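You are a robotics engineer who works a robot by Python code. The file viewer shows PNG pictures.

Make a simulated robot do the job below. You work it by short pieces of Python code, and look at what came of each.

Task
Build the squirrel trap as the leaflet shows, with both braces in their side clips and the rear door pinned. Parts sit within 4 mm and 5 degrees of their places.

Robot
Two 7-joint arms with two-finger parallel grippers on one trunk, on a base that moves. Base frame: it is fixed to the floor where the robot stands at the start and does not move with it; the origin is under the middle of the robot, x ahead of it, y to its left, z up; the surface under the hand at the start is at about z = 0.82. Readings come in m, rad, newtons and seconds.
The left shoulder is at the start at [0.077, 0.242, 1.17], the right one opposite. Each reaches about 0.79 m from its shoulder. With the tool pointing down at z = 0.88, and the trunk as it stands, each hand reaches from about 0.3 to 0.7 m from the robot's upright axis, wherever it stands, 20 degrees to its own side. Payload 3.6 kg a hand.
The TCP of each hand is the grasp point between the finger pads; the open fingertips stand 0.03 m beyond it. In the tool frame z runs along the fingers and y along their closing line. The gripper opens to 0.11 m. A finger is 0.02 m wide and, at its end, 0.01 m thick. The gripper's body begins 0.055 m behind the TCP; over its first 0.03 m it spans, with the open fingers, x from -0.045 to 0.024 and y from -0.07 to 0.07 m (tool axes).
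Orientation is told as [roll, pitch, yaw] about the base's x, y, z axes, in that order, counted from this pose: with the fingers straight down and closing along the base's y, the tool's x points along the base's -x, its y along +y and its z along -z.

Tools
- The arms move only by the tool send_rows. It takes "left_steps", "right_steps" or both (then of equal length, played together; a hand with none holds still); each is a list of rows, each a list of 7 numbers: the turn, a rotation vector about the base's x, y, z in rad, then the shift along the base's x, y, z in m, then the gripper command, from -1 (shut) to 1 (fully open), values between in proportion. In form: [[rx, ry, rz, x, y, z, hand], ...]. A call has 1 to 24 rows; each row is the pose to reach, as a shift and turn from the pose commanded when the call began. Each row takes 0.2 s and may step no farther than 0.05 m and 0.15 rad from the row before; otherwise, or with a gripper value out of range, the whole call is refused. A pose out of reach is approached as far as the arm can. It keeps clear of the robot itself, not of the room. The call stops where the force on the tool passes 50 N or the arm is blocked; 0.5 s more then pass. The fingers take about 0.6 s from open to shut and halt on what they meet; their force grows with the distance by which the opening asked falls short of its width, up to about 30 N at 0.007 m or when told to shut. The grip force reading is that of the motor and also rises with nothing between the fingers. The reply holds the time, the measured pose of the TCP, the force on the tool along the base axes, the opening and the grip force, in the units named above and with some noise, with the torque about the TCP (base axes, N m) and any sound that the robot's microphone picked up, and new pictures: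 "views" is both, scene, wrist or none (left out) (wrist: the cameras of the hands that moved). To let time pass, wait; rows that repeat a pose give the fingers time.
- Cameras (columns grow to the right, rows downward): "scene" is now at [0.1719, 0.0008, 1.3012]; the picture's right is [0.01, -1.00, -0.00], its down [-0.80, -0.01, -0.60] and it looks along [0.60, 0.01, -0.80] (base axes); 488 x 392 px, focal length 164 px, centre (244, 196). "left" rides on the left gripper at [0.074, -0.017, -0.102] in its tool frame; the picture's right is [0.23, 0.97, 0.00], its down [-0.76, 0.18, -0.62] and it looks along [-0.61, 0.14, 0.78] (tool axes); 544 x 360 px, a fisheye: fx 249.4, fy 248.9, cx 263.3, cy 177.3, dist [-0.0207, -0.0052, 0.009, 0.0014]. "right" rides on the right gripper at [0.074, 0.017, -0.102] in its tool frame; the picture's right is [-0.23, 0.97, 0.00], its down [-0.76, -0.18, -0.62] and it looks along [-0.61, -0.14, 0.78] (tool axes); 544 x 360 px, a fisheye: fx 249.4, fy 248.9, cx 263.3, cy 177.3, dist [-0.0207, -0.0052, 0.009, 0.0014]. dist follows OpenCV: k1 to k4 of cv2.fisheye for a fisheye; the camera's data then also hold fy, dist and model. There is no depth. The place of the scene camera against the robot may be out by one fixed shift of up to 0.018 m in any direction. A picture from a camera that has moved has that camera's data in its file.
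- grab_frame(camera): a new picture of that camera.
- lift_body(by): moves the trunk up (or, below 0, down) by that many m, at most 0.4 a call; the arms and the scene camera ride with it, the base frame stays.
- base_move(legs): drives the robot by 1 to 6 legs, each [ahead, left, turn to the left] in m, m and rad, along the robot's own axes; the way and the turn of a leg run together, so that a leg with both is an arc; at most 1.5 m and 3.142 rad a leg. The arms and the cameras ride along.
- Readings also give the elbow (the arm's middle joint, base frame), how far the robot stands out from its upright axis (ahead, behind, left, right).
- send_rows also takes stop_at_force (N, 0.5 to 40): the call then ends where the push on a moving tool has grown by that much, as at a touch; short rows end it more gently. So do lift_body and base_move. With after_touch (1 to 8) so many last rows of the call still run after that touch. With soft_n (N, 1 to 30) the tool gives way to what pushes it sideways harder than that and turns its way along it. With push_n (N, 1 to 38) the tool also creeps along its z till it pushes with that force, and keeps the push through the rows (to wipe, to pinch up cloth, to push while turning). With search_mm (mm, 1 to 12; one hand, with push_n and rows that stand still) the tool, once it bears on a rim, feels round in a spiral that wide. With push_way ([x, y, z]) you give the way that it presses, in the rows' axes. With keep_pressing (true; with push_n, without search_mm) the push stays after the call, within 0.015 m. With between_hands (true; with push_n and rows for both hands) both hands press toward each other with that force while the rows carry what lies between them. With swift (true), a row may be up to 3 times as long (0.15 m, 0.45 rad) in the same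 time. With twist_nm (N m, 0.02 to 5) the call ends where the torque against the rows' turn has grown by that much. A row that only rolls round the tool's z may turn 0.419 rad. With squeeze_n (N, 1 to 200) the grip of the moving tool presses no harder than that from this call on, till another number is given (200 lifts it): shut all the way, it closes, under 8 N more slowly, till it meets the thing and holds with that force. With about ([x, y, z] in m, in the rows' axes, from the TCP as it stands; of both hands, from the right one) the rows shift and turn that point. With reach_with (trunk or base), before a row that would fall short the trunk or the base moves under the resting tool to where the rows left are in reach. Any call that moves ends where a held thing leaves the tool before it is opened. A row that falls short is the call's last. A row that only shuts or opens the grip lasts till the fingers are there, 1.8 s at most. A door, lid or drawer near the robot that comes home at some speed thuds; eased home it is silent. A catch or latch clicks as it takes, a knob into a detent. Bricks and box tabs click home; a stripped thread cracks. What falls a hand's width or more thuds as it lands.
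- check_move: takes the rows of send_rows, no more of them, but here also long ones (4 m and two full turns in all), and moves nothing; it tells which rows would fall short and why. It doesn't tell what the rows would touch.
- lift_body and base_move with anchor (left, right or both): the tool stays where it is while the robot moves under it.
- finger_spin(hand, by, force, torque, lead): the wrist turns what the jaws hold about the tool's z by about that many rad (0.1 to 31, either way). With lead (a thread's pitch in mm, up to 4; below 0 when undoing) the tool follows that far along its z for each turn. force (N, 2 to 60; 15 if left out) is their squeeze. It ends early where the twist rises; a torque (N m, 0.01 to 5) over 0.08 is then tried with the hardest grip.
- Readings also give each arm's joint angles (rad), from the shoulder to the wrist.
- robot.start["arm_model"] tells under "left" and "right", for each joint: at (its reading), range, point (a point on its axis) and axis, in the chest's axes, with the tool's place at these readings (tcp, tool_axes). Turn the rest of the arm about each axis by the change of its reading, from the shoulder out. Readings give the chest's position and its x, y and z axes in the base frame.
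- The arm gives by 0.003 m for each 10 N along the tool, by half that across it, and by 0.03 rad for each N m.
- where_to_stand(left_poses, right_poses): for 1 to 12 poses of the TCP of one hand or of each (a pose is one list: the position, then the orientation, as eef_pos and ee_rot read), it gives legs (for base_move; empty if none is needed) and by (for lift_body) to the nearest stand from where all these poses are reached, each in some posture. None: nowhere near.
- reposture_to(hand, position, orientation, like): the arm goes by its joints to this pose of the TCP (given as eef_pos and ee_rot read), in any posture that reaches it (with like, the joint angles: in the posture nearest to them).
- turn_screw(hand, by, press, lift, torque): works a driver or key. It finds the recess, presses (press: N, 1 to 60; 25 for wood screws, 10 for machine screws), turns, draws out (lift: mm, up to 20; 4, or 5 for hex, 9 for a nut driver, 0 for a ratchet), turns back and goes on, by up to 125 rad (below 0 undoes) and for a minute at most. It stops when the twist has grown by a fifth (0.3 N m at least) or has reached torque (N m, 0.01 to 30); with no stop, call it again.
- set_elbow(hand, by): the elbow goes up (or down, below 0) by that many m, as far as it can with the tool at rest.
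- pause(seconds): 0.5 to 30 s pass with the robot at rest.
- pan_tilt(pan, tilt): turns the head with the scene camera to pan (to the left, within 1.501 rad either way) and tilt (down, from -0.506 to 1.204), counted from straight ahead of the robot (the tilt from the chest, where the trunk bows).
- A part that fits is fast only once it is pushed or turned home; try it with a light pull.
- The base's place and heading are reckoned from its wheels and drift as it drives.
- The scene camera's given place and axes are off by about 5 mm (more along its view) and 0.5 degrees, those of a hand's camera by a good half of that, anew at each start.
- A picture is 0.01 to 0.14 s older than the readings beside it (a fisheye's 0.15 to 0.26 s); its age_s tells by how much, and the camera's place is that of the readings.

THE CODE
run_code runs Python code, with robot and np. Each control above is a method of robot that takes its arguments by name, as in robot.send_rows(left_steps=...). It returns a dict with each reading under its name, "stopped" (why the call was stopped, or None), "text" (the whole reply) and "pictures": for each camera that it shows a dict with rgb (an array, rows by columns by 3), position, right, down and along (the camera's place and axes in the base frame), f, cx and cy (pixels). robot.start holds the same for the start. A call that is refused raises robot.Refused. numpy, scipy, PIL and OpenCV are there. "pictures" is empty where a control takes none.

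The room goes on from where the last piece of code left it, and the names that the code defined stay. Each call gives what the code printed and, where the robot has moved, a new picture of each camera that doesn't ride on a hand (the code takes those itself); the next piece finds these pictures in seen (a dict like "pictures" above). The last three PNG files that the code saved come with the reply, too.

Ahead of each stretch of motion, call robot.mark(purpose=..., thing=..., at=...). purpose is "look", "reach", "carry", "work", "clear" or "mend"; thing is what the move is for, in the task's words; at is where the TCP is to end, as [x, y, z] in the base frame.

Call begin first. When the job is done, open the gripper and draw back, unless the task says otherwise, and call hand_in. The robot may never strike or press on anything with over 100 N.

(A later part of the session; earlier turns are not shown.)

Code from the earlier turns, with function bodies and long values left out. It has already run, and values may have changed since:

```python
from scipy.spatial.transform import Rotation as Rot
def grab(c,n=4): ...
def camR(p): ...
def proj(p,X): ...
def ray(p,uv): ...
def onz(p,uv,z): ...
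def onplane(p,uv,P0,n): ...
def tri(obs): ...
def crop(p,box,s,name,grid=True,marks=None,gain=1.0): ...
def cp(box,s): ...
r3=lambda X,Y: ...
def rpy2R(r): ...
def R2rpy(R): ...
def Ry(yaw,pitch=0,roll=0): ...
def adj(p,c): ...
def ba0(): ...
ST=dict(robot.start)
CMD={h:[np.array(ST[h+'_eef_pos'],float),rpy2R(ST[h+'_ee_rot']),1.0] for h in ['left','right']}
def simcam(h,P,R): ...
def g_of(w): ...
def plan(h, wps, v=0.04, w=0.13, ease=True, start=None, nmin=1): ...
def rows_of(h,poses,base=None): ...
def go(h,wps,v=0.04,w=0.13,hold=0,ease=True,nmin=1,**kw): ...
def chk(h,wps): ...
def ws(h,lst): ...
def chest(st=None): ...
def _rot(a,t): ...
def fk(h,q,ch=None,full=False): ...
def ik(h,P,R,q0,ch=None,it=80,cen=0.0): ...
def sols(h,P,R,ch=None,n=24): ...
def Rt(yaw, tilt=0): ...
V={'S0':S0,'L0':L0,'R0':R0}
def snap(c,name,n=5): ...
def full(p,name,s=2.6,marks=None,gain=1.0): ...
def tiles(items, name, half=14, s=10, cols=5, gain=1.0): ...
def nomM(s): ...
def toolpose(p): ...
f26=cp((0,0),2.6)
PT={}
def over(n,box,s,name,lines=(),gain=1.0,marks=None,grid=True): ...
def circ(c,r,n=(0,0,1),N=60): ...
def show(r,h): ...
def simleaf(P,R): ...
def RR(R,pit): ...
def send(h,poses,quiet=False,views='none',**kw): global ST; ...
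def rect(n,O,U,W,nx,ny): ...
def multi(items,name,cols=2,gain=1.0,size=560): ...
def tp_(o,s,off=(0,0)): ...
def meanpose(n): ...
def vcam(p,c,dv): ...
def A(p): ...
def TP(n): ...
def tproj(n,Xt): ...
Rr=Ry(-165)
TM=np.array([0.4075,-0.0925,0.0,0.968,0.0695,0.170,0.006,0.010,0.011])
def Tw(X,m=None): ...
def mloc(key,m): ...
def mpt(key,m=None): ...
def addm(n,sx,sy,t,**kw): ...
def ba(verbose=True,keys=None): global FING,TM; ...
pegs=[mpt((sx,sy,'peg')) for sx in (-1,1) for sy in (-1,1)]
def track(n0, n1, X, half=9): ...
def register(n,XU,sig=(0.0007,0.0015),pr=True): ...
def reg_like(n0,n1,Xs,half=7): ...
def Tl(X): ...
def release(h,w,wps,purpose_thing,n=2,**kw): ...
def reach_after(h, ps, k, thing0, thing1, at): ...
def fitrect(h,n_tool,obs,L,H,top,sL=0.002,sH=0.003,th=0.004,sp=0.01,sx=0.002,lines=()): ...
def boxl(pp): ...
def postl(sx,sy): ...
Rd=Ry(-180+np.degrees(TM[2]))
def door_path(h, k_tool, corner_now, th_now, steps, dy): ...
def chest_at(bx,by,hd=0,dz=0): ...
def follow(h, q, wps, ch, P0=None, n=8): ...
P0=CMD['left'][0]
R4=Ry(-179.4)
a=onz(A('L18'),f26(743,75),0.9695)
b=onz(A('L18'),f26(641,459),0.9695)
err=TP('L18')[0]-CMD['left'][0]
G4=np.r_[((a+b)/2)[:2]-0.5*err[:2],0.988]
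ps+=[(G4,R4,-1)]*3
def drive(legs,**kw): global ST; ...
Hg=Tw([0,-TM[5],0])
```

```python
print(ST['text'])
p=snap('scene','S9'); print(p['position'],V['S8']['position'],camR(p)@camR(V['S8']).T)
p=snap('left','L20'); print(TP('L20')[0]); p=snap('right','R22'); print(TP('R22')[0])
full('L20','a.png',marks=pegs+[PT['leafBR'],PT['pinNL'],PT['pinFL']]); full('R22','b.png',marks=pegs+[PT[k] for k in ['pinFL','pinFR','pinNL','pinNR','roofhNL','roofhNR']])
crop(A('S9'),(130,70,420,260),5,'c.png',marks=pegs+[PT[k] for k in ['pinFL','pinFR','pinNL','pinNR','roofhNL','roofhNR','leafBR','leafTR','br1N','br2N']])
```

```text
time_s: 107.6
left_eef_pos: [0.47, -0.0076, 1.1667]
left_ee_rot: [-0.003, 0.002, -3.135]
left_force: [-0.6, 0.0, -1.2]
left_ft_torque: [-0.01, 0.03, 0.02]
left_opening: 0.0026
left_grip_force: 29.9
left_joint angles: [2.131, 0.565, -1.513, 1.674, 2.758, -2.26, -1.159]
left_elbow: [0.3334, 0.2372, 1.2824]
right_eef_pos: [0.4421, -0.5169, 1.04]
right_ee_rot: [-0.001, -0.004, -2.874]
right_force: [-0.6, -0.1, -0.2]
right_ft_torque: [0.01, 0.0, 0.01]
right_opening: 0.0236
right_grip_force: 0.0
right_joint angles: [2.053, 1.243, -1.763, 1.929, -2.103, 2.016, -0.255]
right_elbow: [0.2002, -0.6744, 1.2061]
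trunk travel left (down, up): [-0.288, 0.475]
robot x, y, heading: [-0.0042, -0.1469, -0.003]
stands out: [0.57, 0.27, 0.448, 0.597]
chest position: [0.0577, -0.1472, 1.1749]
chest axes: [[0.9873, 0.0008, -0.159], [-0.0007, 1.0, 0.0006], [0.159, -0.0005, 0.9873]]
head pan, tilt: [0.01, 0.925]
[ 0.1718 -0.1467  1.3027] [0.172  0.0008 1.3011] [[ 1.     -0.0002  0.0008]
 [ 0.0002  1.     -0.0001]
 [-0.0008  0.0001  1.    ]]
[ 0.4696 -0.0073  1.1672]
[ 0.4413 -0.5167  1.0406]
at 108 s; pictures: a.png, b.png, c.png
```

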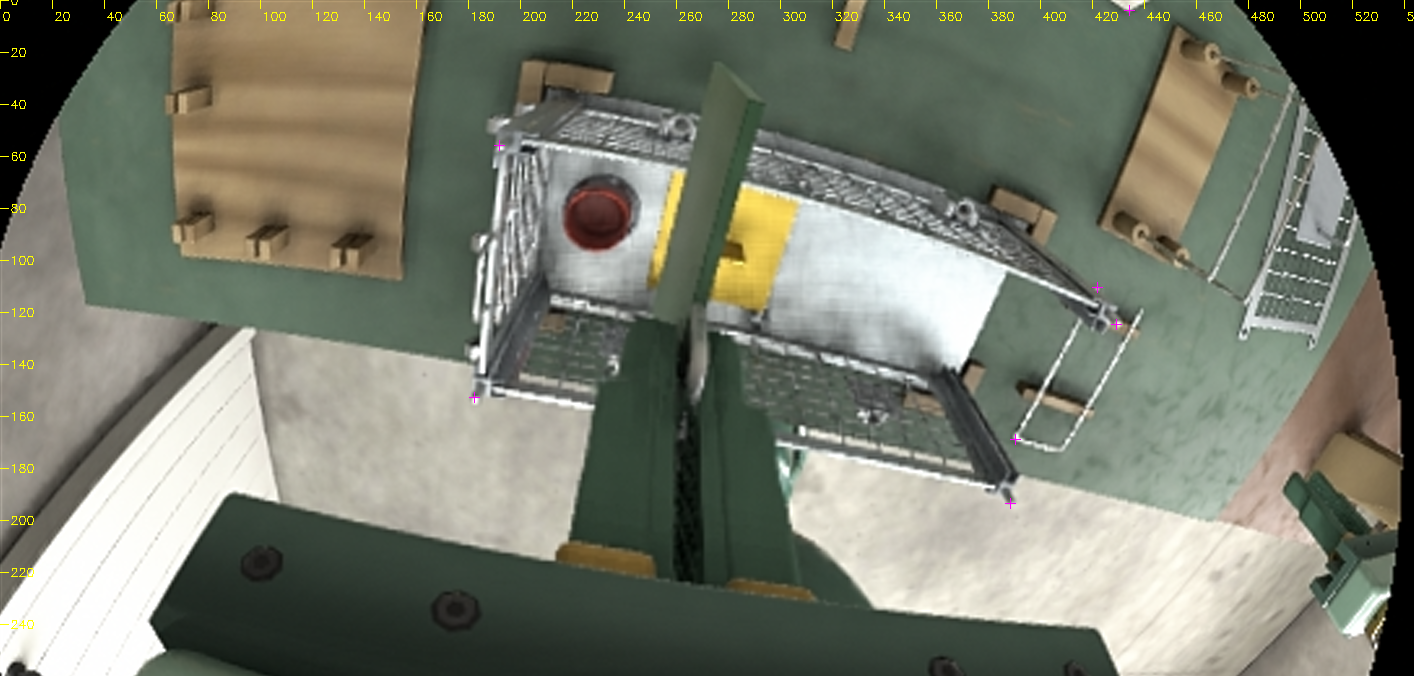

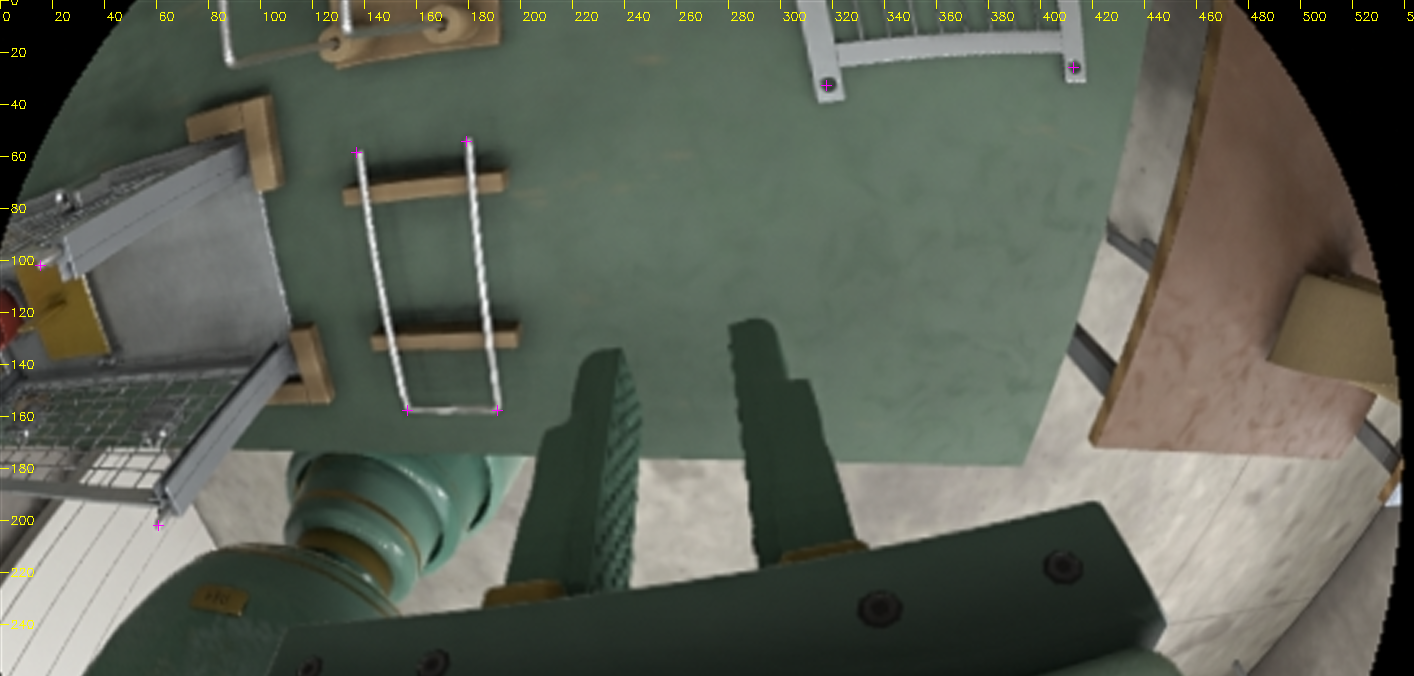

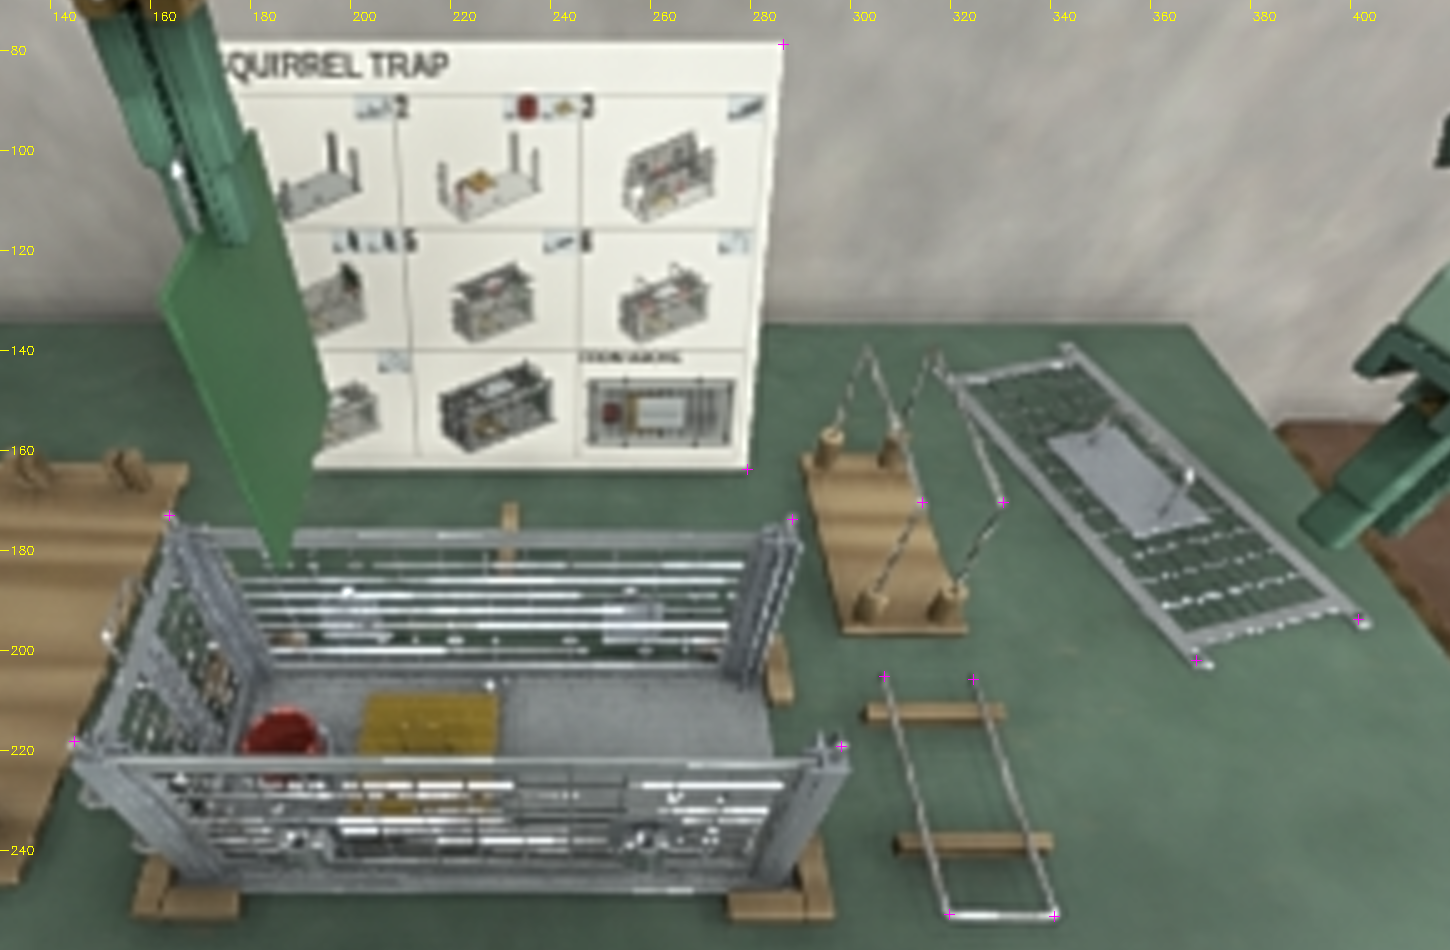

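```python
def drive(legs,**kw):
    global ST
    c0,C0=chest(); r=robot.base_move(legs=legs,**kw); ST=r; c1,C1=chest()
    dy=np.arctan2(C1[1,0],C1[0,0])-np.arctan2(C0[1,0],C0[0,0]); Rz=Rot.from_euler('z',dy).as_matrix()
    for h in CMD:
        z=CMD[h][0][2]; CMD[h][0]=Rz@(CMD[h][0]-c0)+c1; CMD[h][0][2]=z; CMD[h][1]=Rz@CMD[h][1]
    print('base',r['robot x, y, heading'],c1,r['stopped'],r['stands out']); show(r,'left'); show(r,'right'); return r
CMD['left'][0]=np.array([0.4703,-0.0069,1.168]);CMD['left'][1]=Rd
CMD['right'][0]=np.array([0.4403,-0.5168,1.04]);CMD['right'][1]=Rr
W=[([Hg[0]+0.012,Hg[1]+0.05,1.166],Rd,None),([Hg[0]+0.0015,Hg[1],1.136],Rd,None)]
chk('left',W+[([Hg[0],Hg[1],0.98],Rd,None)])
r=go('left',W,v=0.04,hold=2)
p=snap('left','L21'); print(TP('L21')[0])
full('L21','a.png',marks=pegs)
over('L21',(245,0,315,60),14,'b.png',postl(1,-1),gain=1.2)
```

```text
every row is in reach
t=109.9 left P=[ 0.4092 -0.2618  1.1337] cmd=[ 0.409  -0.2621  1.136 ] rpy=[  -0.17    0.11 -179.62] F=[-0.4, -0.2, -1.7] T=[0.01, -0.01, 0.03] open=0.0026 gf=30.6 q=[2.119, -0.147, -1.517, 1.316, 2.628, -2.044, -0.96]
  | left joints allow a turn about the tool's z of: [2.618, -4.189]
[ 0.4093 -0.2618  1.1342]
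at 110 s; pictures: scene, a.png, b.png
```

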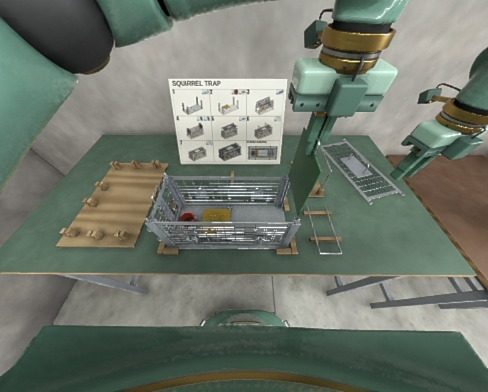

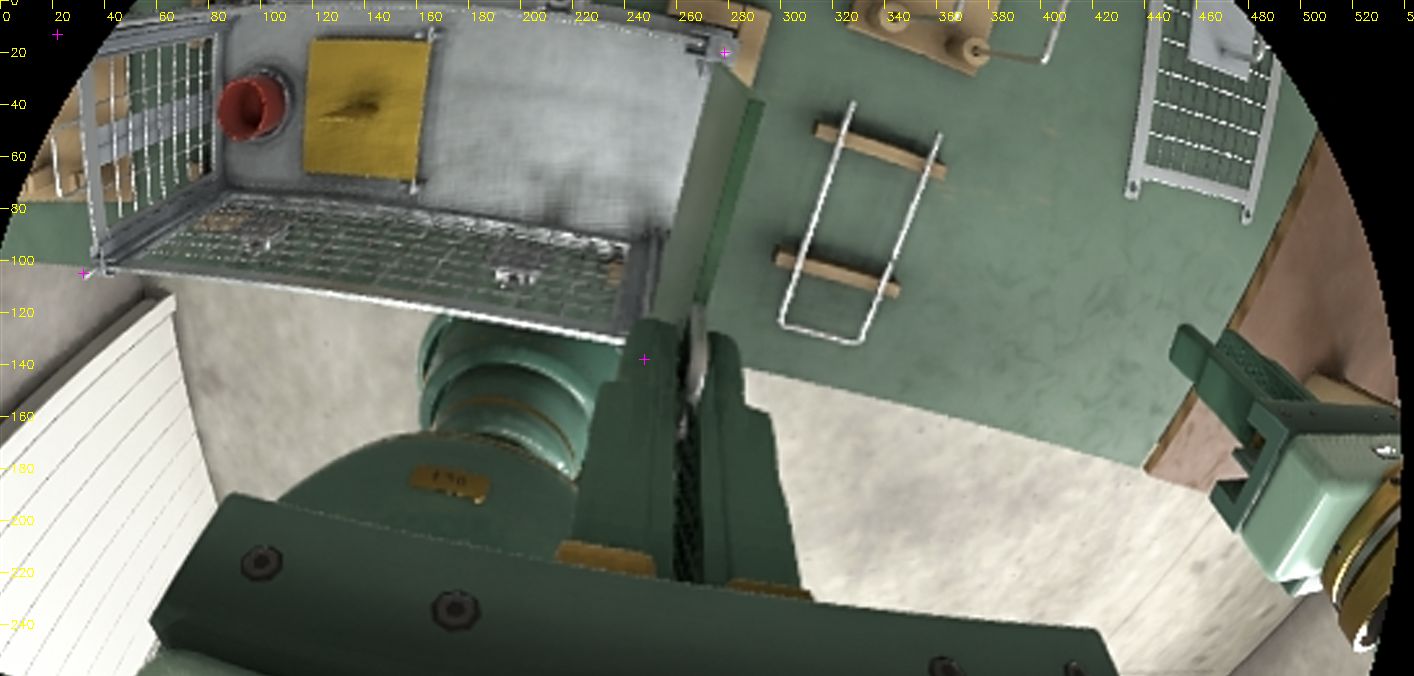

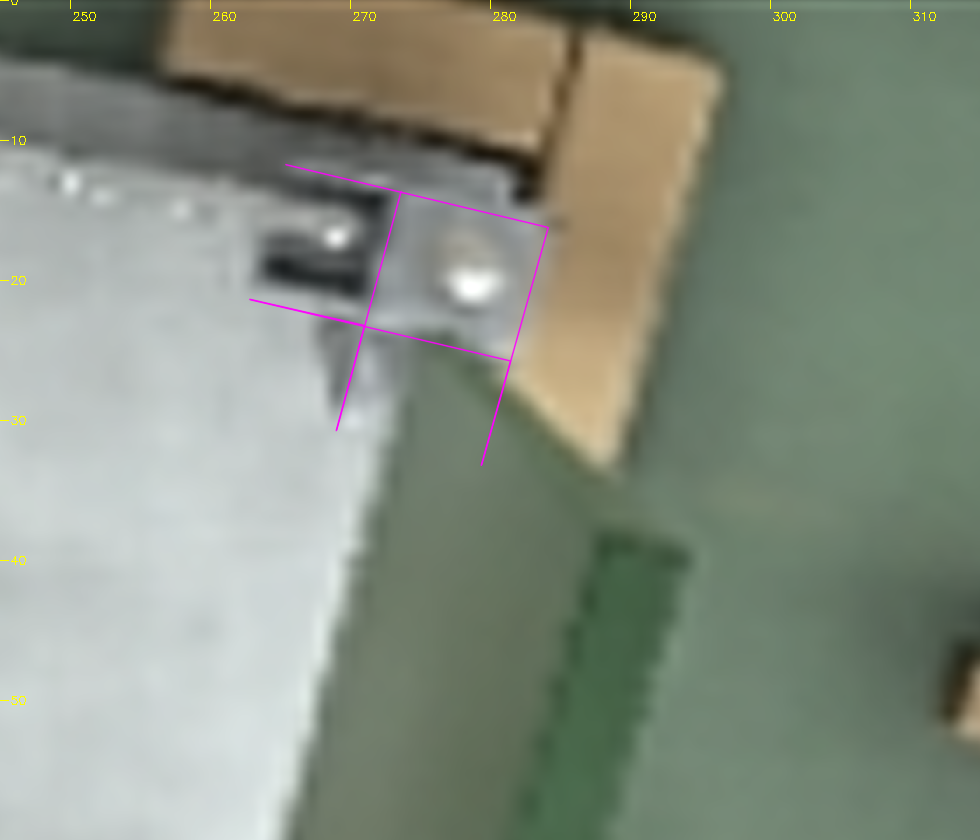

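```python
P,R=TP('L21'); c=A('L21'); print(Tl(P)*1000)
for nm,uv,zt in [('bot +y',(274.9,23.3),0.1565),('top +y',(288.0,37.8),0.0165),('top -y',(294.3,39.6),0.0165)]:
    X=onz(c,uv,P[2]-zt); print(nm,Tl(X)*1000,((X-P)@R)*1000)
for uv in [(278.6,19.3)]: print('peg',Tl(onz(c,uv,TM[3]+0.012))*1000)
for uv in [(271.0,21.2),(272.8,14.0)]: print('side core face',Tl(onz(c,uv,TM[3]))*1000)
```

```text
[   1.7316 -169.7308  168.404 ]
bot +y [  65.7462 -167.8182   11.904 ] [ 64.1975  -1.6659 156.4279]
top +y [  65.4678 -167.9915  151.904 ] [63.76   -1.5339 16.4283]
top -y [  65.4181 -170.9584  151.904 ] [63.701   1.4328 16.4275]
peg [  70.7738 -170.2481   12.    ]
side core face [  66.5871 -164.032     0.    ]
side core face [  74.7712 -163.8772    0.    ]
at 110 s; pictures: none, as the robot has not moved
```

```python
kt=np.array([0.064,0,0.1565])
W=door_path('left',kt,(64.9,11.9),-0.002,[(60.5,3,0.05),(60.9,-3.5,0.05),(63.0,-4.5,0.04),(62.8,-6,0.0),(62.4,-14,0.0)],-0.7)
ps=plan('left',W,v=0.003,w=0.015,ease=False); print(len(ps))
r=send('left',ps,stop_at_force=4)
p=snap('left','L22'); over('L22',(245,0,315,60),14,'b.png',postl(1,-1),gain=1.2)
if not r['stopped'] and np.abs(r['left_force']).max()<3.5:
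    P1=CMD['left'][0]
    r=go('left',[([P1[0],P1[1],0.976],None,None)],v=0.007,ease=False,stop_at_force=9)
p=snap('left','L23'); print(TP('L23')[0]); full('L23','a.png',marks=pegs)
```

```text
12
t=112.7 left P=[ 0.407  -0.2632  1.1112] cmd=[ 0.4069 -0.2628  1.1102] rpy=[  -0.17   -0.17 -179.56] F=[0.8, 0.3, -1.8] T=[0.0, -0.02, 0.03] open=0.0026 gf=29.9 q=[2.068, -0.141, -1.531, 1.36, 2.567, -2.002, -0.953]
  | left joints allow a turn about the tool's z of: [2.618, -4.363]
t=118.8 left P=[ 0.4069 -0.2622  0.983 ] cmd=[ 0.4069 -0.2628  0.983 ] rpy=[  -0.17   -0.17 -179.45] F=[1.6, -0.2, -1.0] T=[-0.01, -0.02, 0.02] open=0.0026 gf=30.2 q=[1.794, -0.133, -1.635, 1.457, 2.218, -1.824, -0.974]
  | left joints allow a turn about the tool's z of: [2.618, -4.538] | stopped in row 20 (left hand): the force on the tool changed by as much as was asked; the commanded pose now lies on the row's line, as far along as the tool got
[ 0.4065 -0.2622  0.9827]
at 119 s; pictures: scene, b.png, a.png
```

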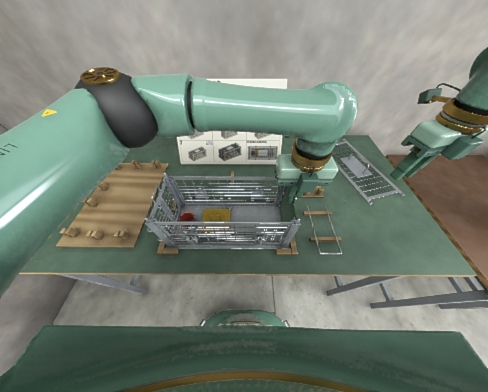

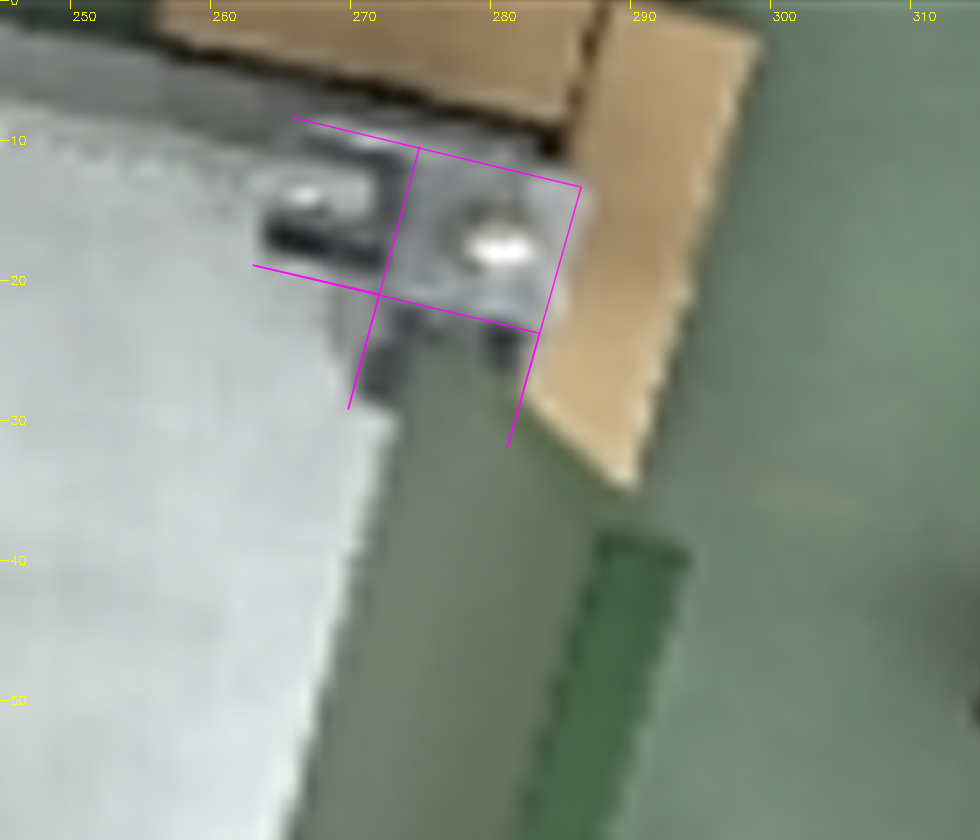

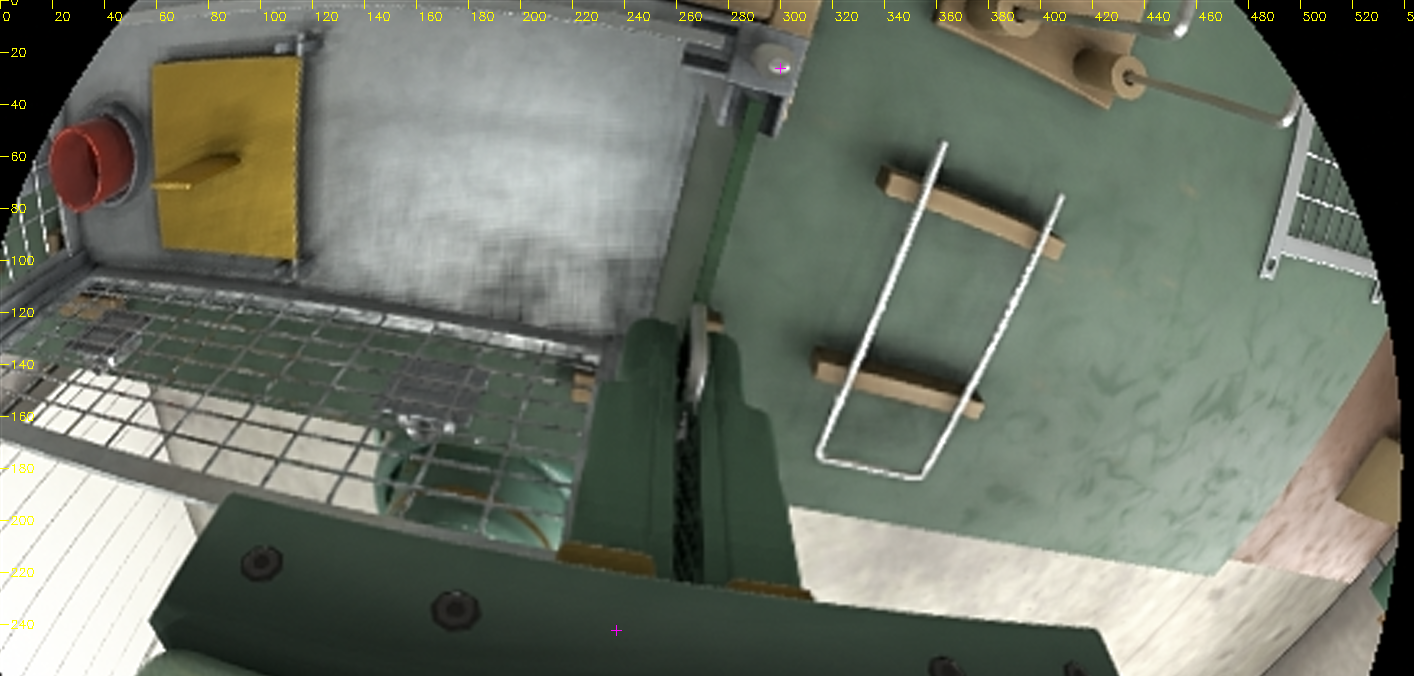

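```python
qL=np.array(ST['left_joint angles'])
qpark=follow('left',qL,[([0.41,-0.26,1.06],Ry(-180)),([0.42,0.13,1.06],Ry(-90))],chest())[-1]; print(qpark)
for t in [30,45]:
  for bx,by,dz in [(-0.1,-0.42,0),(-0.12,-0.48,0),(-0.05,-0.5,0)]:
    ch=chest_at(bx,by,0,dz); print('t',t,'stand',bx,by,dz)
    st,ct=np.sin(np.radians(t)),np.cos(np.radians(t))
    pk=np.array([0.309,-0.383,0.839])-0.022*np.array([0,st,-ct]); ins=np.array([0.16,0.091,0.895])+0.022*np.array([0,ct,st])
    for o in follow('left',qpark[2],[(pk+[0,0,0.1],Rt(-90,t)),(pk,Rt(-90,t)),([0.2,-0.2,1.0],Rt(-90,0)),(ins,Rt(-90,t-90)),(ins+[0.165,0,0],Rt(-90,t-90))],ch): print('  L',float(o[0]),float(o[1]),o[2])
```

```text
(np.float64(0.0), np.float64(0.42), array([ 2.16,  1.07, -1.82,  2.09,  2.44, -1.94,  0.05]))
t 30 stand -0.1 -0.42 0
  L 0.0 0.35 [ 1.97 -0.06 -1.98  1.62  2.51 -2.07  0.7 ]
  L 0.0 0.35 [ 1.64 -0.05 -1.96  1.51  2.24 -2.12  0.74]
  L 25.8 0.0 [ 1.92  1.09 -1.68  2.51  2.25 -1.85  0.49]
  L 135.7 0.0 [ 2.28  1.81 -2.48  1.24  2.86 -2.21 -1.39]
  L 228.2 0.0 [ 0.98  1.02 -0.52  0.48  2.86 -2.85 -0.82]
t 30 stand -0.12 -0.48 0
  L 0.0 0.43 [ 1.98  0.12 -2.    1.73  2.43 -2.05  0.63]
  L 0.0 0.52 [ 1.67  0.12 -1.98  1.62  2.17 -2.08  0.66]
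  L 0.0 0.02 [ 1.9   1.31 -1.67  2.49  2.27 -1.92  0.23]
  L 360.6 0.0 [ 2.33  1.48 -2.56  0.76  2.86 -2.75 -1.04]
  L 776.3 0.0 [ 0.39  0.82  0.58  1.41  1.81 -2.4   3.  ]
t 30 stand -0.05 -0.5 0
  L 0.0 0.44 [ 2.04  0.17 -2.02  2.03  2.42 -1.96  0.8 ]
  L 0.0 0.52 [ 1.71  0.17 -2.04  1.92  2.16 -2.02  0.87]
  L 87.0 0.0 [ 1.93  1.59 -1.65  2.51  2.33 -1.98  0.22]
  L 256.6 0.0 [ 2.25  1.74 -2.43  0.82  2.86 -2.74 -1.17]
  L 519.0 0.0 [ 0.83  1.03  0.23  0.36  2.86 -2.86  0.3 ]
t 45 stand -0.1 -0.42 0
  L 0.0 0.13 [ 1.98 -0.26 -2.12  1.42  2.73 -2.28  0.77]
  L 0.0 0.15 [ 1.63 -0.25 -2.09  1.27  2.47 -2.36  0.84]
  L 25.8 0.0 [ 1.93  1.09 -1.69  2.51  2.25 -1.85  0.49]
  L 32.2 0.0 [ 1.76  1.85 -2.    1.52  2.86 -1.82 -1.51]
  L 56.3 0.0 [ 0.96  1.27 -0.91  0.96  2.86 -2.08 -1.26]
t 45 stand -0.12 -0.48 0
  L 0.0 0.24 [ 2.01 -0.09 -2.16  1.57  2.62 -2.21  0.7 ]
  L 0.0 0.32 [ 1.68 -0.08 -2.12  1.42  2.38 -2.27  0.77]
  L 0.0 0.02 [ 1.92  1.31 -1.69  2.49  2.27 -1.91  0.23]
  L 70.6 0.0 [ 1.9   1.68 -2.16  1.14  2.86 -2.03 -1.56]
  L 103.5 0.05 [ 1.29  0.87  0.4   0.16  1.7  -2.81 -1.14]
t 45 stand -0.05 -0.5 0
  L 0.0 0.25 [ 2.08 -0.05 -2.15  1.88  2.62 -2.08  0.86]
  L 0.0 0.36 [ 1.73 -0.04 -2.17  1.73  2.39 -2.18  0.96]
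  L 87.0 0.0 [ 1.96  1.59 -1.68  2.51  2.33 -1.98  0.22]
  L 57.3 0.0 [ 2.1   1.89 -2.19  1.17  2.86 -2.26 -1.46]
  L 128.9 0.0 [ 0.93  1.16 -0.51  0.51  2.86 -2.67 -1.14]
at 119 s; pictures: none, as the robot has not moved
```

```python
for yaw,sg in [(-90,1),(-270,-1)]:
 for t in [30,45]:
  st,ct=np.sin(np.radians(t)),np.cos(np.radians(t))
  pk=np.array([0.309,-0.383,0.839])-0.022*np.array([0,st,-ct]); ins=np.array([0.16,0.091,0.895])+0.022*np.array([0,ct,st])
  ch=chest_at(-0.1,-0.48)
  o=follow('left',qpark[2],[(pk+[0,0,0.2],Ry(-180 if yaw<-100 else -90)),(pk,Rt(yaw,sg*t)),(pk+[0,0.05,0.15],Rt(yaw,sg*t))],ch); print('yaw',yaw,'t',t,'pick',[(float(a[0]),float(a[1])) for a in o],o[1][2])
  for bx,by in [(-0.15,-0.15),(-0.15,0.0),(-0.15,0.15),(-0.25,0.0),(-0.25,0.15)]:
    ch=chest_at(bx,by)
    oo=follow('left',o[-1][2],[(ins+[0.03,0,0.08],Rt(yaw,sg*(t-50))),(ins,Rt(yaw,sg*(t-90))),(ins+[0.165,0,0],Rt(yaw,sg*(t-90)))],ch,n=6)
    print('   ',bx,by,[(float(a[0]),float(a[1])) for a in oo],oo[1][2],oo[2][2])
```

```text
yaw -90 t 30 pick [(0.0, 0.44), (0.0, 0.52), (0.0, 0.34)] [ 1.7   0.11 -2.02  1.69  2.17 -2.03  0.71]
    -0.15 -0.15 [(0.0, 0.13), (0.0, 0.09), (0.0, 0.17)] [ 1.25  1.57 -1.72  2.13  2.77 -0.91 -1.57] [ 0.94  1.09 -1.02  1.55  2.69 -1.35 -1.16]
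    -0.15 0.0 [(0.0, 0.11), (0.0, 0.18), (0.0, 0.57)] [ 0.94  1.2  -1.39  2.33  1.92 -0.57 -0.8 ] [ 1.    0.85 -1.12  1.73  2.29 -1.03 -0.89]
    -0.15 0.15 [(0.0, 0.38), (0.0, 0.26), (0.0, 0.85)] [ 0.95  0.66 -1.41  2.25  1.18 -0.74  0.07] [ 1.14  0.51 -1.32  1.66  1.95 -0.8  -0.61]
    -0.25 0.0 [(0.0, 0.49), (0.0, 0.52), (0.0, 0.55)] [ 0.91  0.99 -1.14  1.99  2.17 -0.88 -0.84] [ 1.04  0.53 -0.86  1.21  2.31 -1.43 -0.88]
    -0.25 0.15 [(0.0, 0.71), (0.0, 0.59), (0.0, 0.63)] [ 0.96  0.56 -1.2   1.92  1.65 -0.86 -0.34] [ 1.11  0.23 -0.98  1.12  2.08 -1.21 -0.8 ]
yaw -90 t 45 pick [(0.0, 0.45), (0.0, 0.31), (0.0, 0.2)] [ 1.71 -0.09 -2.16  1.5   2.39 -2.21  0.8 ]
    -0.15 -0.15 [(0.0, 0.09), (0.0, 0.23), (0.0, 0.39)] [ 1.37  1.58 -1.7   2.28  2.29 -0.91 -1.04] [ 1.27  1.14 -1.37  1.68  2.47 -1.24 -0.97]
    -0.15 0.0 [(0.0, 0.17), (0.0, 0.08), (0.0, 0.71)] [ 1.14  1.13 -1.47  2.43  1.58 -0.85 -0.17] [ 1.24  0.84 -1.33  1.81  2.08 -1.08 -0.55]
    -0.15 0.15 [(0.0, 0.52), (0.0, 0.23), (0.0, 0.83)] [ 1.15  0.55 -1.48  2.28  1.26 -1.09  0.42] [ 1.27  0.44 -1.36  1.68  1.78 -1.05 -0.22]
    -0.25 0.0 [(0.0, 0.55), (0.0, 0.44), (0.0, 0.67)] [ 1.15  0.96 -1.3   2.07  1.91 -1.01 -0.4 ] [ 1.23  0.57 -1.12  1.3   2.19 -1.38 -0.69]
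    -0.25 0.15 [(0.0, 0.55), (0.0, 0.57), (0.0, 0.62)] [ 1.14  0.49 -1.31  1.95  1.58 -1.12  0.03] [ 1.25  0.22 -1.13  1.15  1.95 -1.29 -0.52]
yaw -270 t 30 pick [(0.0, 0.43), (0.0, 0.56), (0.0, 0.32)] [ 1.59  0.16 -1.88  1.69  2.18 -2.23 -2.33]
    -0.15 -0.15 [(57.6, 0.0), (13.9, 0.0), (47.5, 0.0)] [ 0.03  0.28  0.5   2.13  2.86 -2.86 -3.  ] [ 0.57  0.25  0.32  1.54  2.67 -2.86 -3.  ]
    -0.15 0.0 [(0.0, 0.11), (40.9, 0.0), (34.5, 0.0)] [ 0.03 -0.09  0.18  2.33  2.39 -2.8  -3.  ] [ 0.54 -0.17  0.27  1.73  2.26 -2.86 -3.  ]
    -0.15 0.15 [(0.0, 0.38), (0.0, 0.01), (0.0, 0.33)] [ 1.07  0.67 -1.54  2.25  1.11 -0.64 -2.99] [ 1.8   0.38 -2.24  1.66  0.27  0.33 -2.17]
    -0.25 0.0 [(0.0, 0.15), (3.3, 0.0), (158.4, 0.0)] [ 0.34 -0.13  0.2   1.99  2.35 -2.86 -3.  ] [ 1.02 -0.34  0.78  1.17  1.71 -2.86 -3.  ]
    -0.25 0.15 [(0.0, 0.33), (131.0, 0.0), (236.3, 0.0)] [ 0.48  0.17 -0.55  1.92  1.6  -1.61 -3.  ] [ 0.86 -0.16 -0.16  1.13  1.57 -1.84 -3.  ]
yaw -270 t 45 pick [(0.0, 0.44), (0.0, 0.35), (0.0, 0.18)] [ 1.65 -0.05 -2.08  1.5   2.4  -2.35 -2.25]
    -0.15 -0.15 [(0.0, 0.08), (59.9, 0.0), (21.2, 0.0)] [ 0.04  0.4   0.39  2.28  2.66 -2.77 -3.  ] [ 0.58  0.32  0.18  1.68  2.5  -2.86 -3.  ]
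    -0.15 0.0 [(0.0, 0.17), (83.2, 0.0), (63.5, 0.0)] [ 0.51  0.96 -0.74  2.43  1.68 -1.3  -3.  ] [ 0.57 -0.05  0.04  1.81  2.1  -2.82 -3.  ]
    -0.15 0.15 [(0.0, 0.52), (0.0, 0.23), (84.3, 0.0)] [ 1.03  0.53 -1.36  2.28  1.29 -1.21 -2.77] [ 0.88  0.25 -0.83  1.68  1.65 -1.58 -3.  ]
    -0.25 0.0 [(0.0, 0.31), (9.4, 0.0), (132.4, 0.0)] [ 0.4   0.1  -0.07  2.07  2.08 -2.6  -3.  ] [ 0.92 -0.26  0.39  1.3   1.58 -2.77 -3.  ]
    -0.25 0.15 [(0.0, 0.45), (33.9, 0.0), (171.6, 0.0)] [ 0.82  0.35 -0.93  1.95  1.57 -1.52 -3.  ] [ 0.98 -0.05 -0.48  1.15  1.57 -1.8  -3.  ]
at 119 s; pictures: none, as the robot has not moved
```

```python
P0=CMD['left'][0]; Lp=np.array([0.425,0.135,1.06])
W=[(P0+[0,0,0.06],Rd,None),([0.415,-0.08,1.08],Ry(-140),None),(Lp,Ry(-90),None)]
chk('left',W)
robot.mark(purpose='clear',thing='green front door',at=[float(a) for a in Lp])
ps=release('left',0.024,W,'',v=0.045); ps+=[ps[-1]]*2
r=send('left',ps)
p=snap('left','L24'); print(TP('L24')[0]); full('L24','a.png',marks=pegs)
p=snap('scene','S10')
multi([('S10',(310,130,410,210)),('L21',(425,0,515,90)),('R1',(400,0,490,70)),('L20',(470,30,540,140))],'b.png',gain=1.2)
```

```text
every row is in reach
t=123.0 left P=[0.424  0.1349 1.0599] cmd=[0.425 0.135 1.06 ] rpy=[  0.06   0.11 -89.95] F=[0.2, 0.4, 0.2] T=[0.04, 0.02, -0.01] open=0.0234 gf=0.1 q=[2.26, 1.059, -1.943, 2.07, 2.431, -1.866, -0.017]
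  | left joints allow a turn about the tool's z of: [3.665, -3.316]
[0.424  0.1343 1.0601]
at 123 s; pictures: scene, a.png, b.png
```

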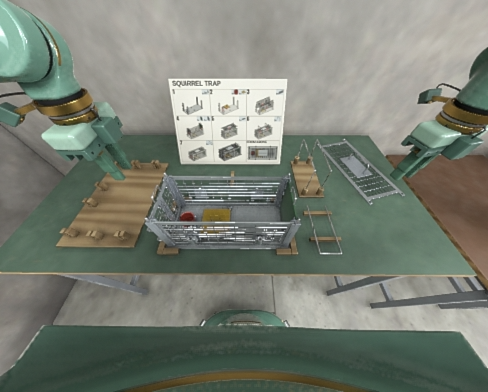

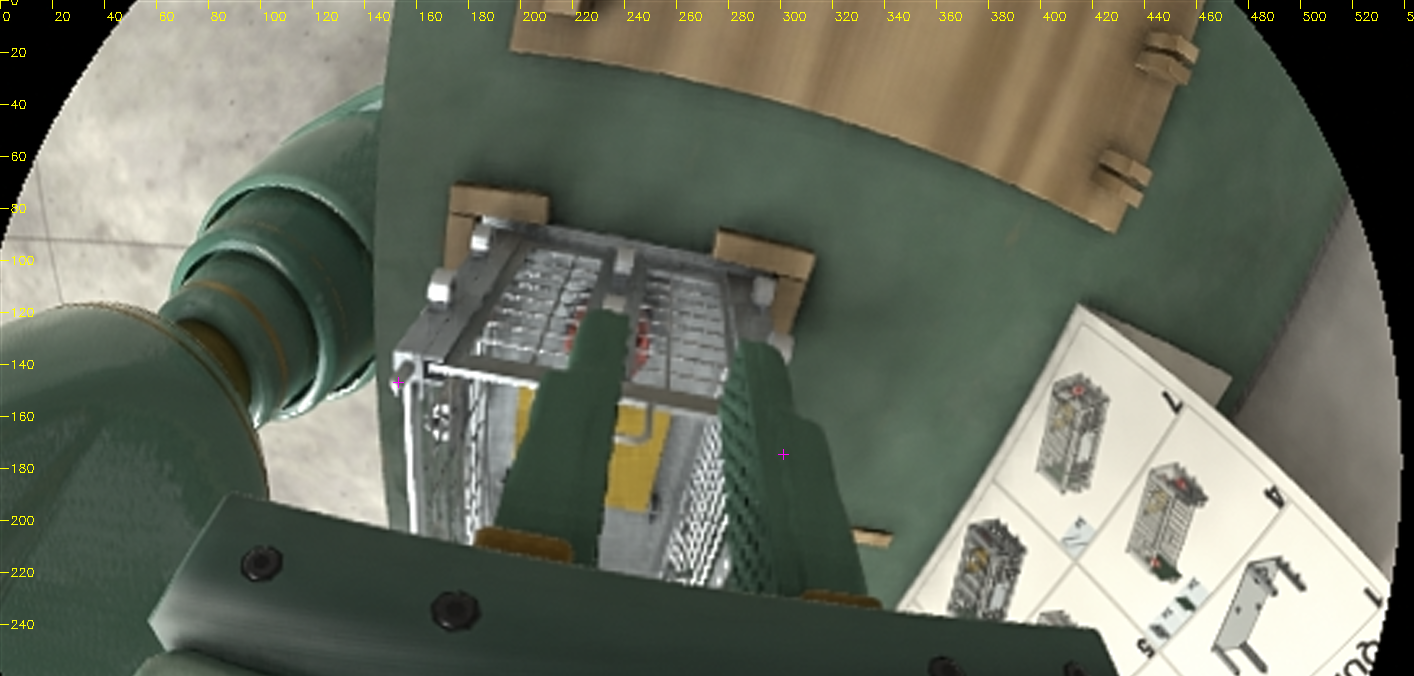

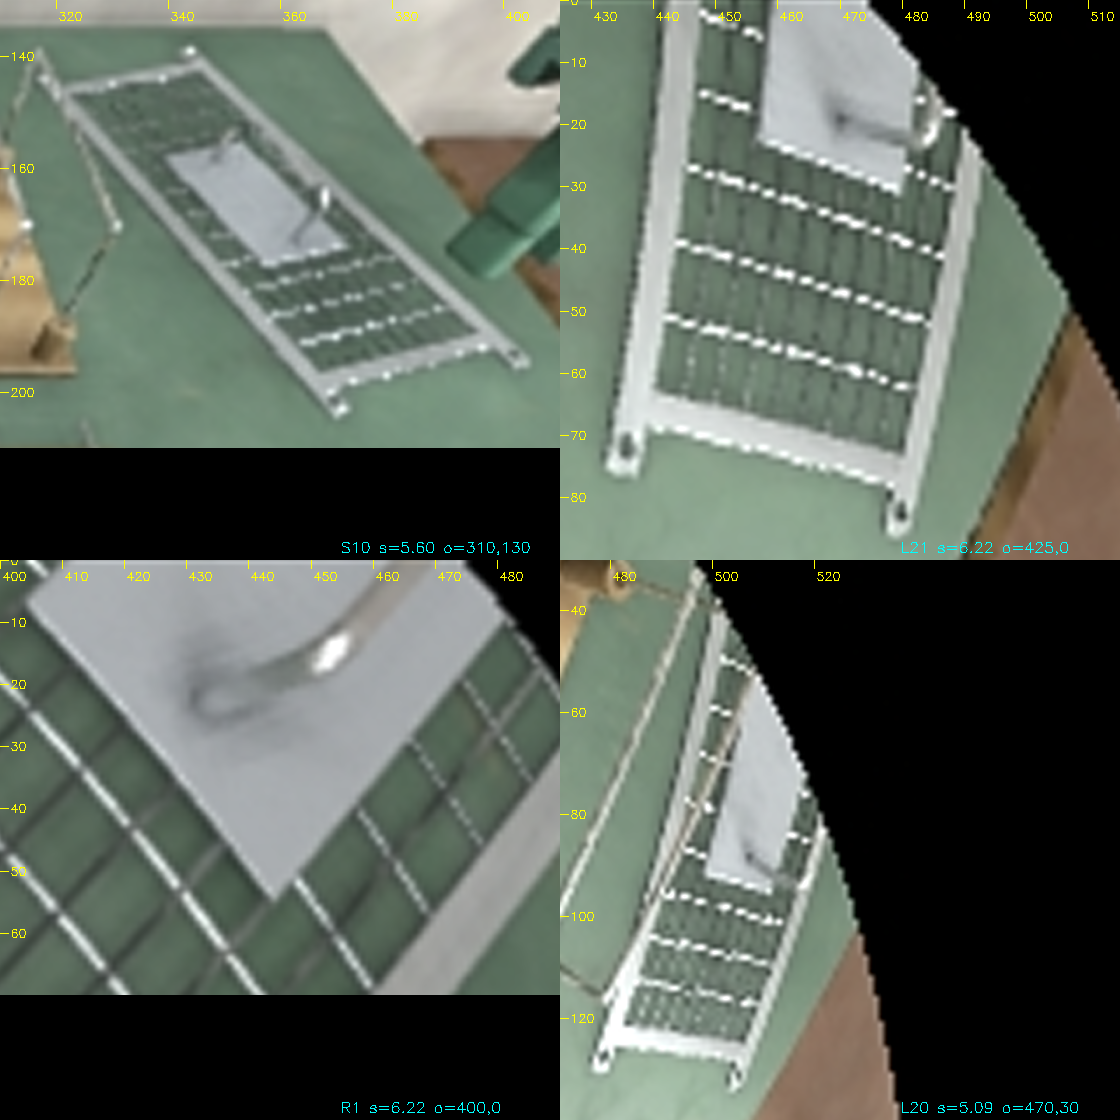

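```python
hN,e=tri([(A('S10'),(368.0,165.9)),(A('R1'),(452.5,15.3)),(A('L21'),(484.8,21.5))]); print(hN,e)
hb,e=tri([(A('S10'),(362.5,172.8)),(A('R1'),(433.5,23)),(A('L21'),(470,19.5))]); print(hb,e)
u=PT['roofhNR']-PT['roofhNL'];u[2]=0;u/=np.linalg.norm(u); ax=np.array([-u[1],u[0],0]); print(ax,np.degrees(np.arctan2(ax[1],ax[0])))
Cr=(PT['roofhNR']+PT['roofhNL'])/2+ax*0.170; print(Cr,(hN-Cr)@ax,(hN-Cr)@u,(hb-Cr)@ax,(hb-Cr)@u)
print(onz(A('S10'),(353,152.7),hN[2]),onz(A('S10'),(344,139.3),0.824),onz(A('S10'),(318.3,144.5),0.824))
# plate corners
for uv in [(339.3,157.7),(353,155),(372,173.7),(356.5,177.3)]:
    X=onz(A('S10'),uv,0.825); print((X-Cr)@ax,(X-Cr)@u)
```

```text
[ 0.6404 -0.6173  0.8616] [array([-0.18, -0.23]), array([2.1 , 0.51]), array([-1.19,  0.63])]
[ 0.6384 -0.6166  0.8241] [array([-0.24,  0.14]), array([ 0.59, -0.11]), array([0.14, 0.34])]
[0.9624 0.2717 0.    ] 15.768383129837616
[ 0.6787 -0.6043  0.8227] -0.04038032977793221 0.00207472405686994 -0.04207793020264576 0.0008306736829710008
[ 0.7184 -0.5902  0.8616] [ 0.8687 -0.6242  0.824 ] [ 0.8253 -0.4877  0.824 ]
0.0630514316654502 -0.03407428304608295
0.06319841114453856 0.03564730866980478
-0.05650493355467338 0.03472085663957012
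-0.0573529188295682 -0.03853252404410227
at 123 s; pictures: none, as the robot has not moved
```

```python
Rro=Rt(-180+15.77,20); bar=np.array([Cr[0],Cr[1],0.861]); G5=bar-0.012*Rro[:,2]; print(G5)
Rrp=Rt(-90+np.degrees(TM[2]),20); Gr=np.array([TM[0],TM[1],TM[3]+0.0395])-0.012*Rrp[:,2]; print(Gr)
chk('right',[(G5+[0,0,0.07],Rro,None),(G5,Rro,None),(G5+[-0.02,0.01,0.12],Rro,None),([0.56,-0.42,1.07],Rt(-135,20),None),(Gr+[0,0,0.05],Rrp,None),(Gr,Rrp,None)])
robot.mark(purpose='reach',thing='roof',at=[float(a) for a in G5])
r=go('right',[(G5+[0,0,0.065],Rro,g_of(0.036))],v=0.04,hold=2)
p=snap('right','R23'); print(TP('R23')[0])
def roofl(C,ax):
    u=np.array([ax[1],-ax[0],0]); L=[]
    for s in (1,-1): L.append([C+ax*t+u*s*0.076 for t in np.linspace(-0.177,0.177,30)])
    L.append([C+ax*a+u*b+[0,0,0.001] for a,b in [(0.06,0.035),(0.06,0),(0.06,-0.035),(0,-0.035),(-0.06,-0.035),(-0.06,0),(-0.06,0.035),(0,0.035),(0.06,0.035)]])
    L.append([C+ax*a+[0,0,b] for a,b in [(0.042,0),(0.042,0.038),(-0.042,0.038),(-0.042,0)]])
    return L
over('R23',(0,0,544,260),2.6,'a.png',roofl(Cr,ax))
```

```text
[ 0.6747 -0.6055  0.8723]
[ 0.4066 -0.0961  1.0166]
every row is in reach
t=125.3 right P=[ 0.6768 -0.6045  0.9401] cmd=[ 0.6747 -0.6055  0.9373] rpy=[   0.06   19.82 -164.15] F=[-1.1, 0.3, -0.4] T=[0.0, -0.02, 0.0] open=0.0357 gf=0.1 q=[1.63, 0.716, -1.567, 0.637, -1.82, 1.361, -0.775]
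  | right joints allow a turn about the tool's z of: [3.84, -2.094]
[ 0.6763 -0.6045  0.94  ]
at 125 s; pictures: scene, a.png
```

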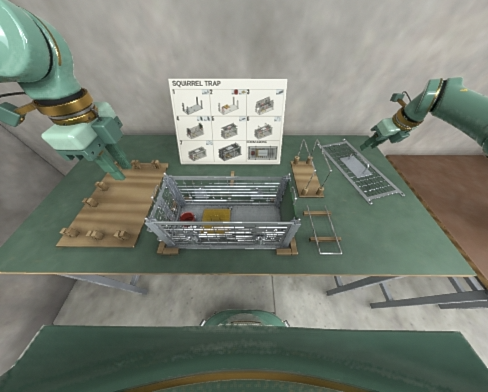

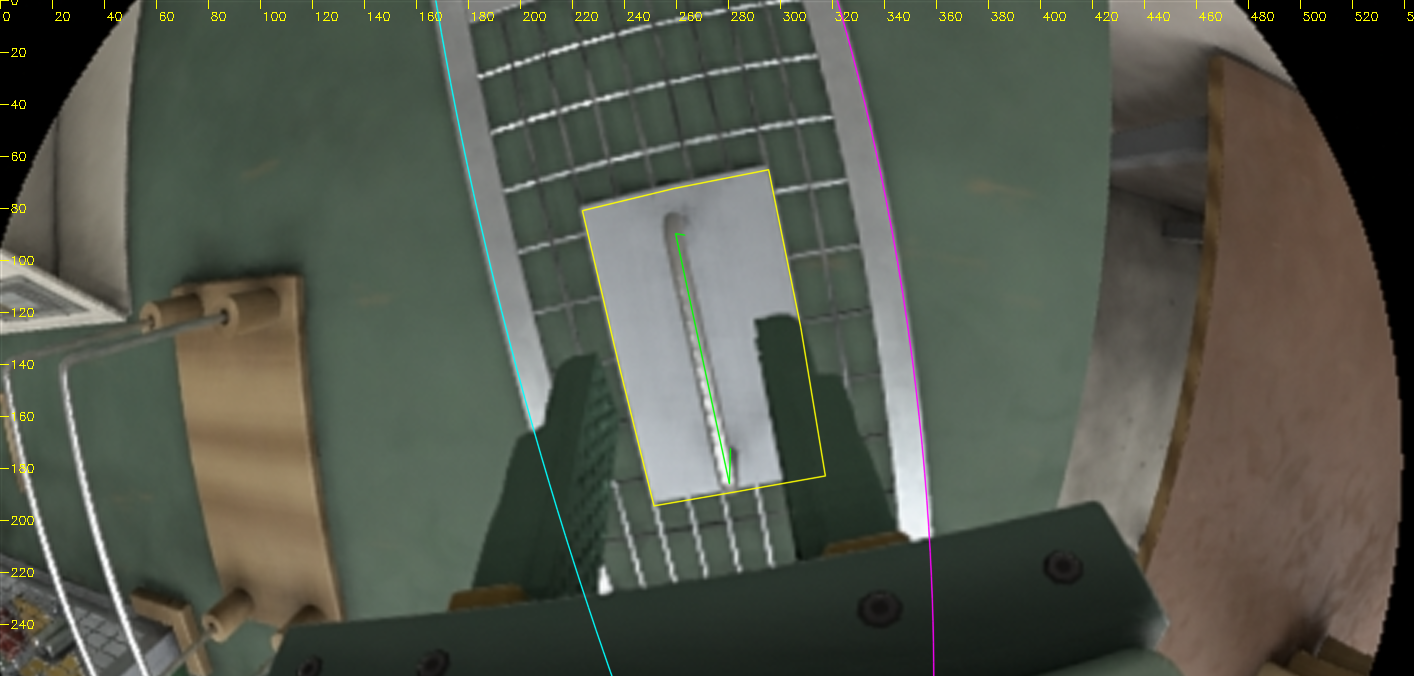

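```python
err=TP('R23')[0]-CMD['right'][0]; print(err)
G5c=G5+ax*0.0007-u*0.0005-err*0.7
ps=plan('right',[(G5c+[0,0,0.025],Rro,g_of(0.03)),(G5c,Rro,g_of(0.028))],v=0.022)
ps+=[(G5c,Rro,-1)]*3
r=send('right',ps)
p=snap('right','R24'); print(TP('R24')[0],G5)
over('R24',(0,0,544,260),2.6,'a.png',roofl(Cr,ax))
```

```text
[0.0016 0.001  0.0027]
t=127.5 right P=[ 0.6743 -0.6066  0.8717] cmd=[ 0.6741 -0.6055  0.8704] rpy=[  -0.11   19.54 -163.92] F=[-1.3, 0.2, 0.5] T=[0.01, -0.01, -0.04] open=0.0059 gf=30.1 q=[1.496, 0.634, -1.517, 0.471, -1.756, 1.246, -0.85]
  | right joints allow a turn about the tool's z of: [3.84, -2.094]
[ 0.674  -0.6061  0.872 ] [ 0.6747 -0.6055  0.8723]
at 128 s; pictures: scene, a.png
```

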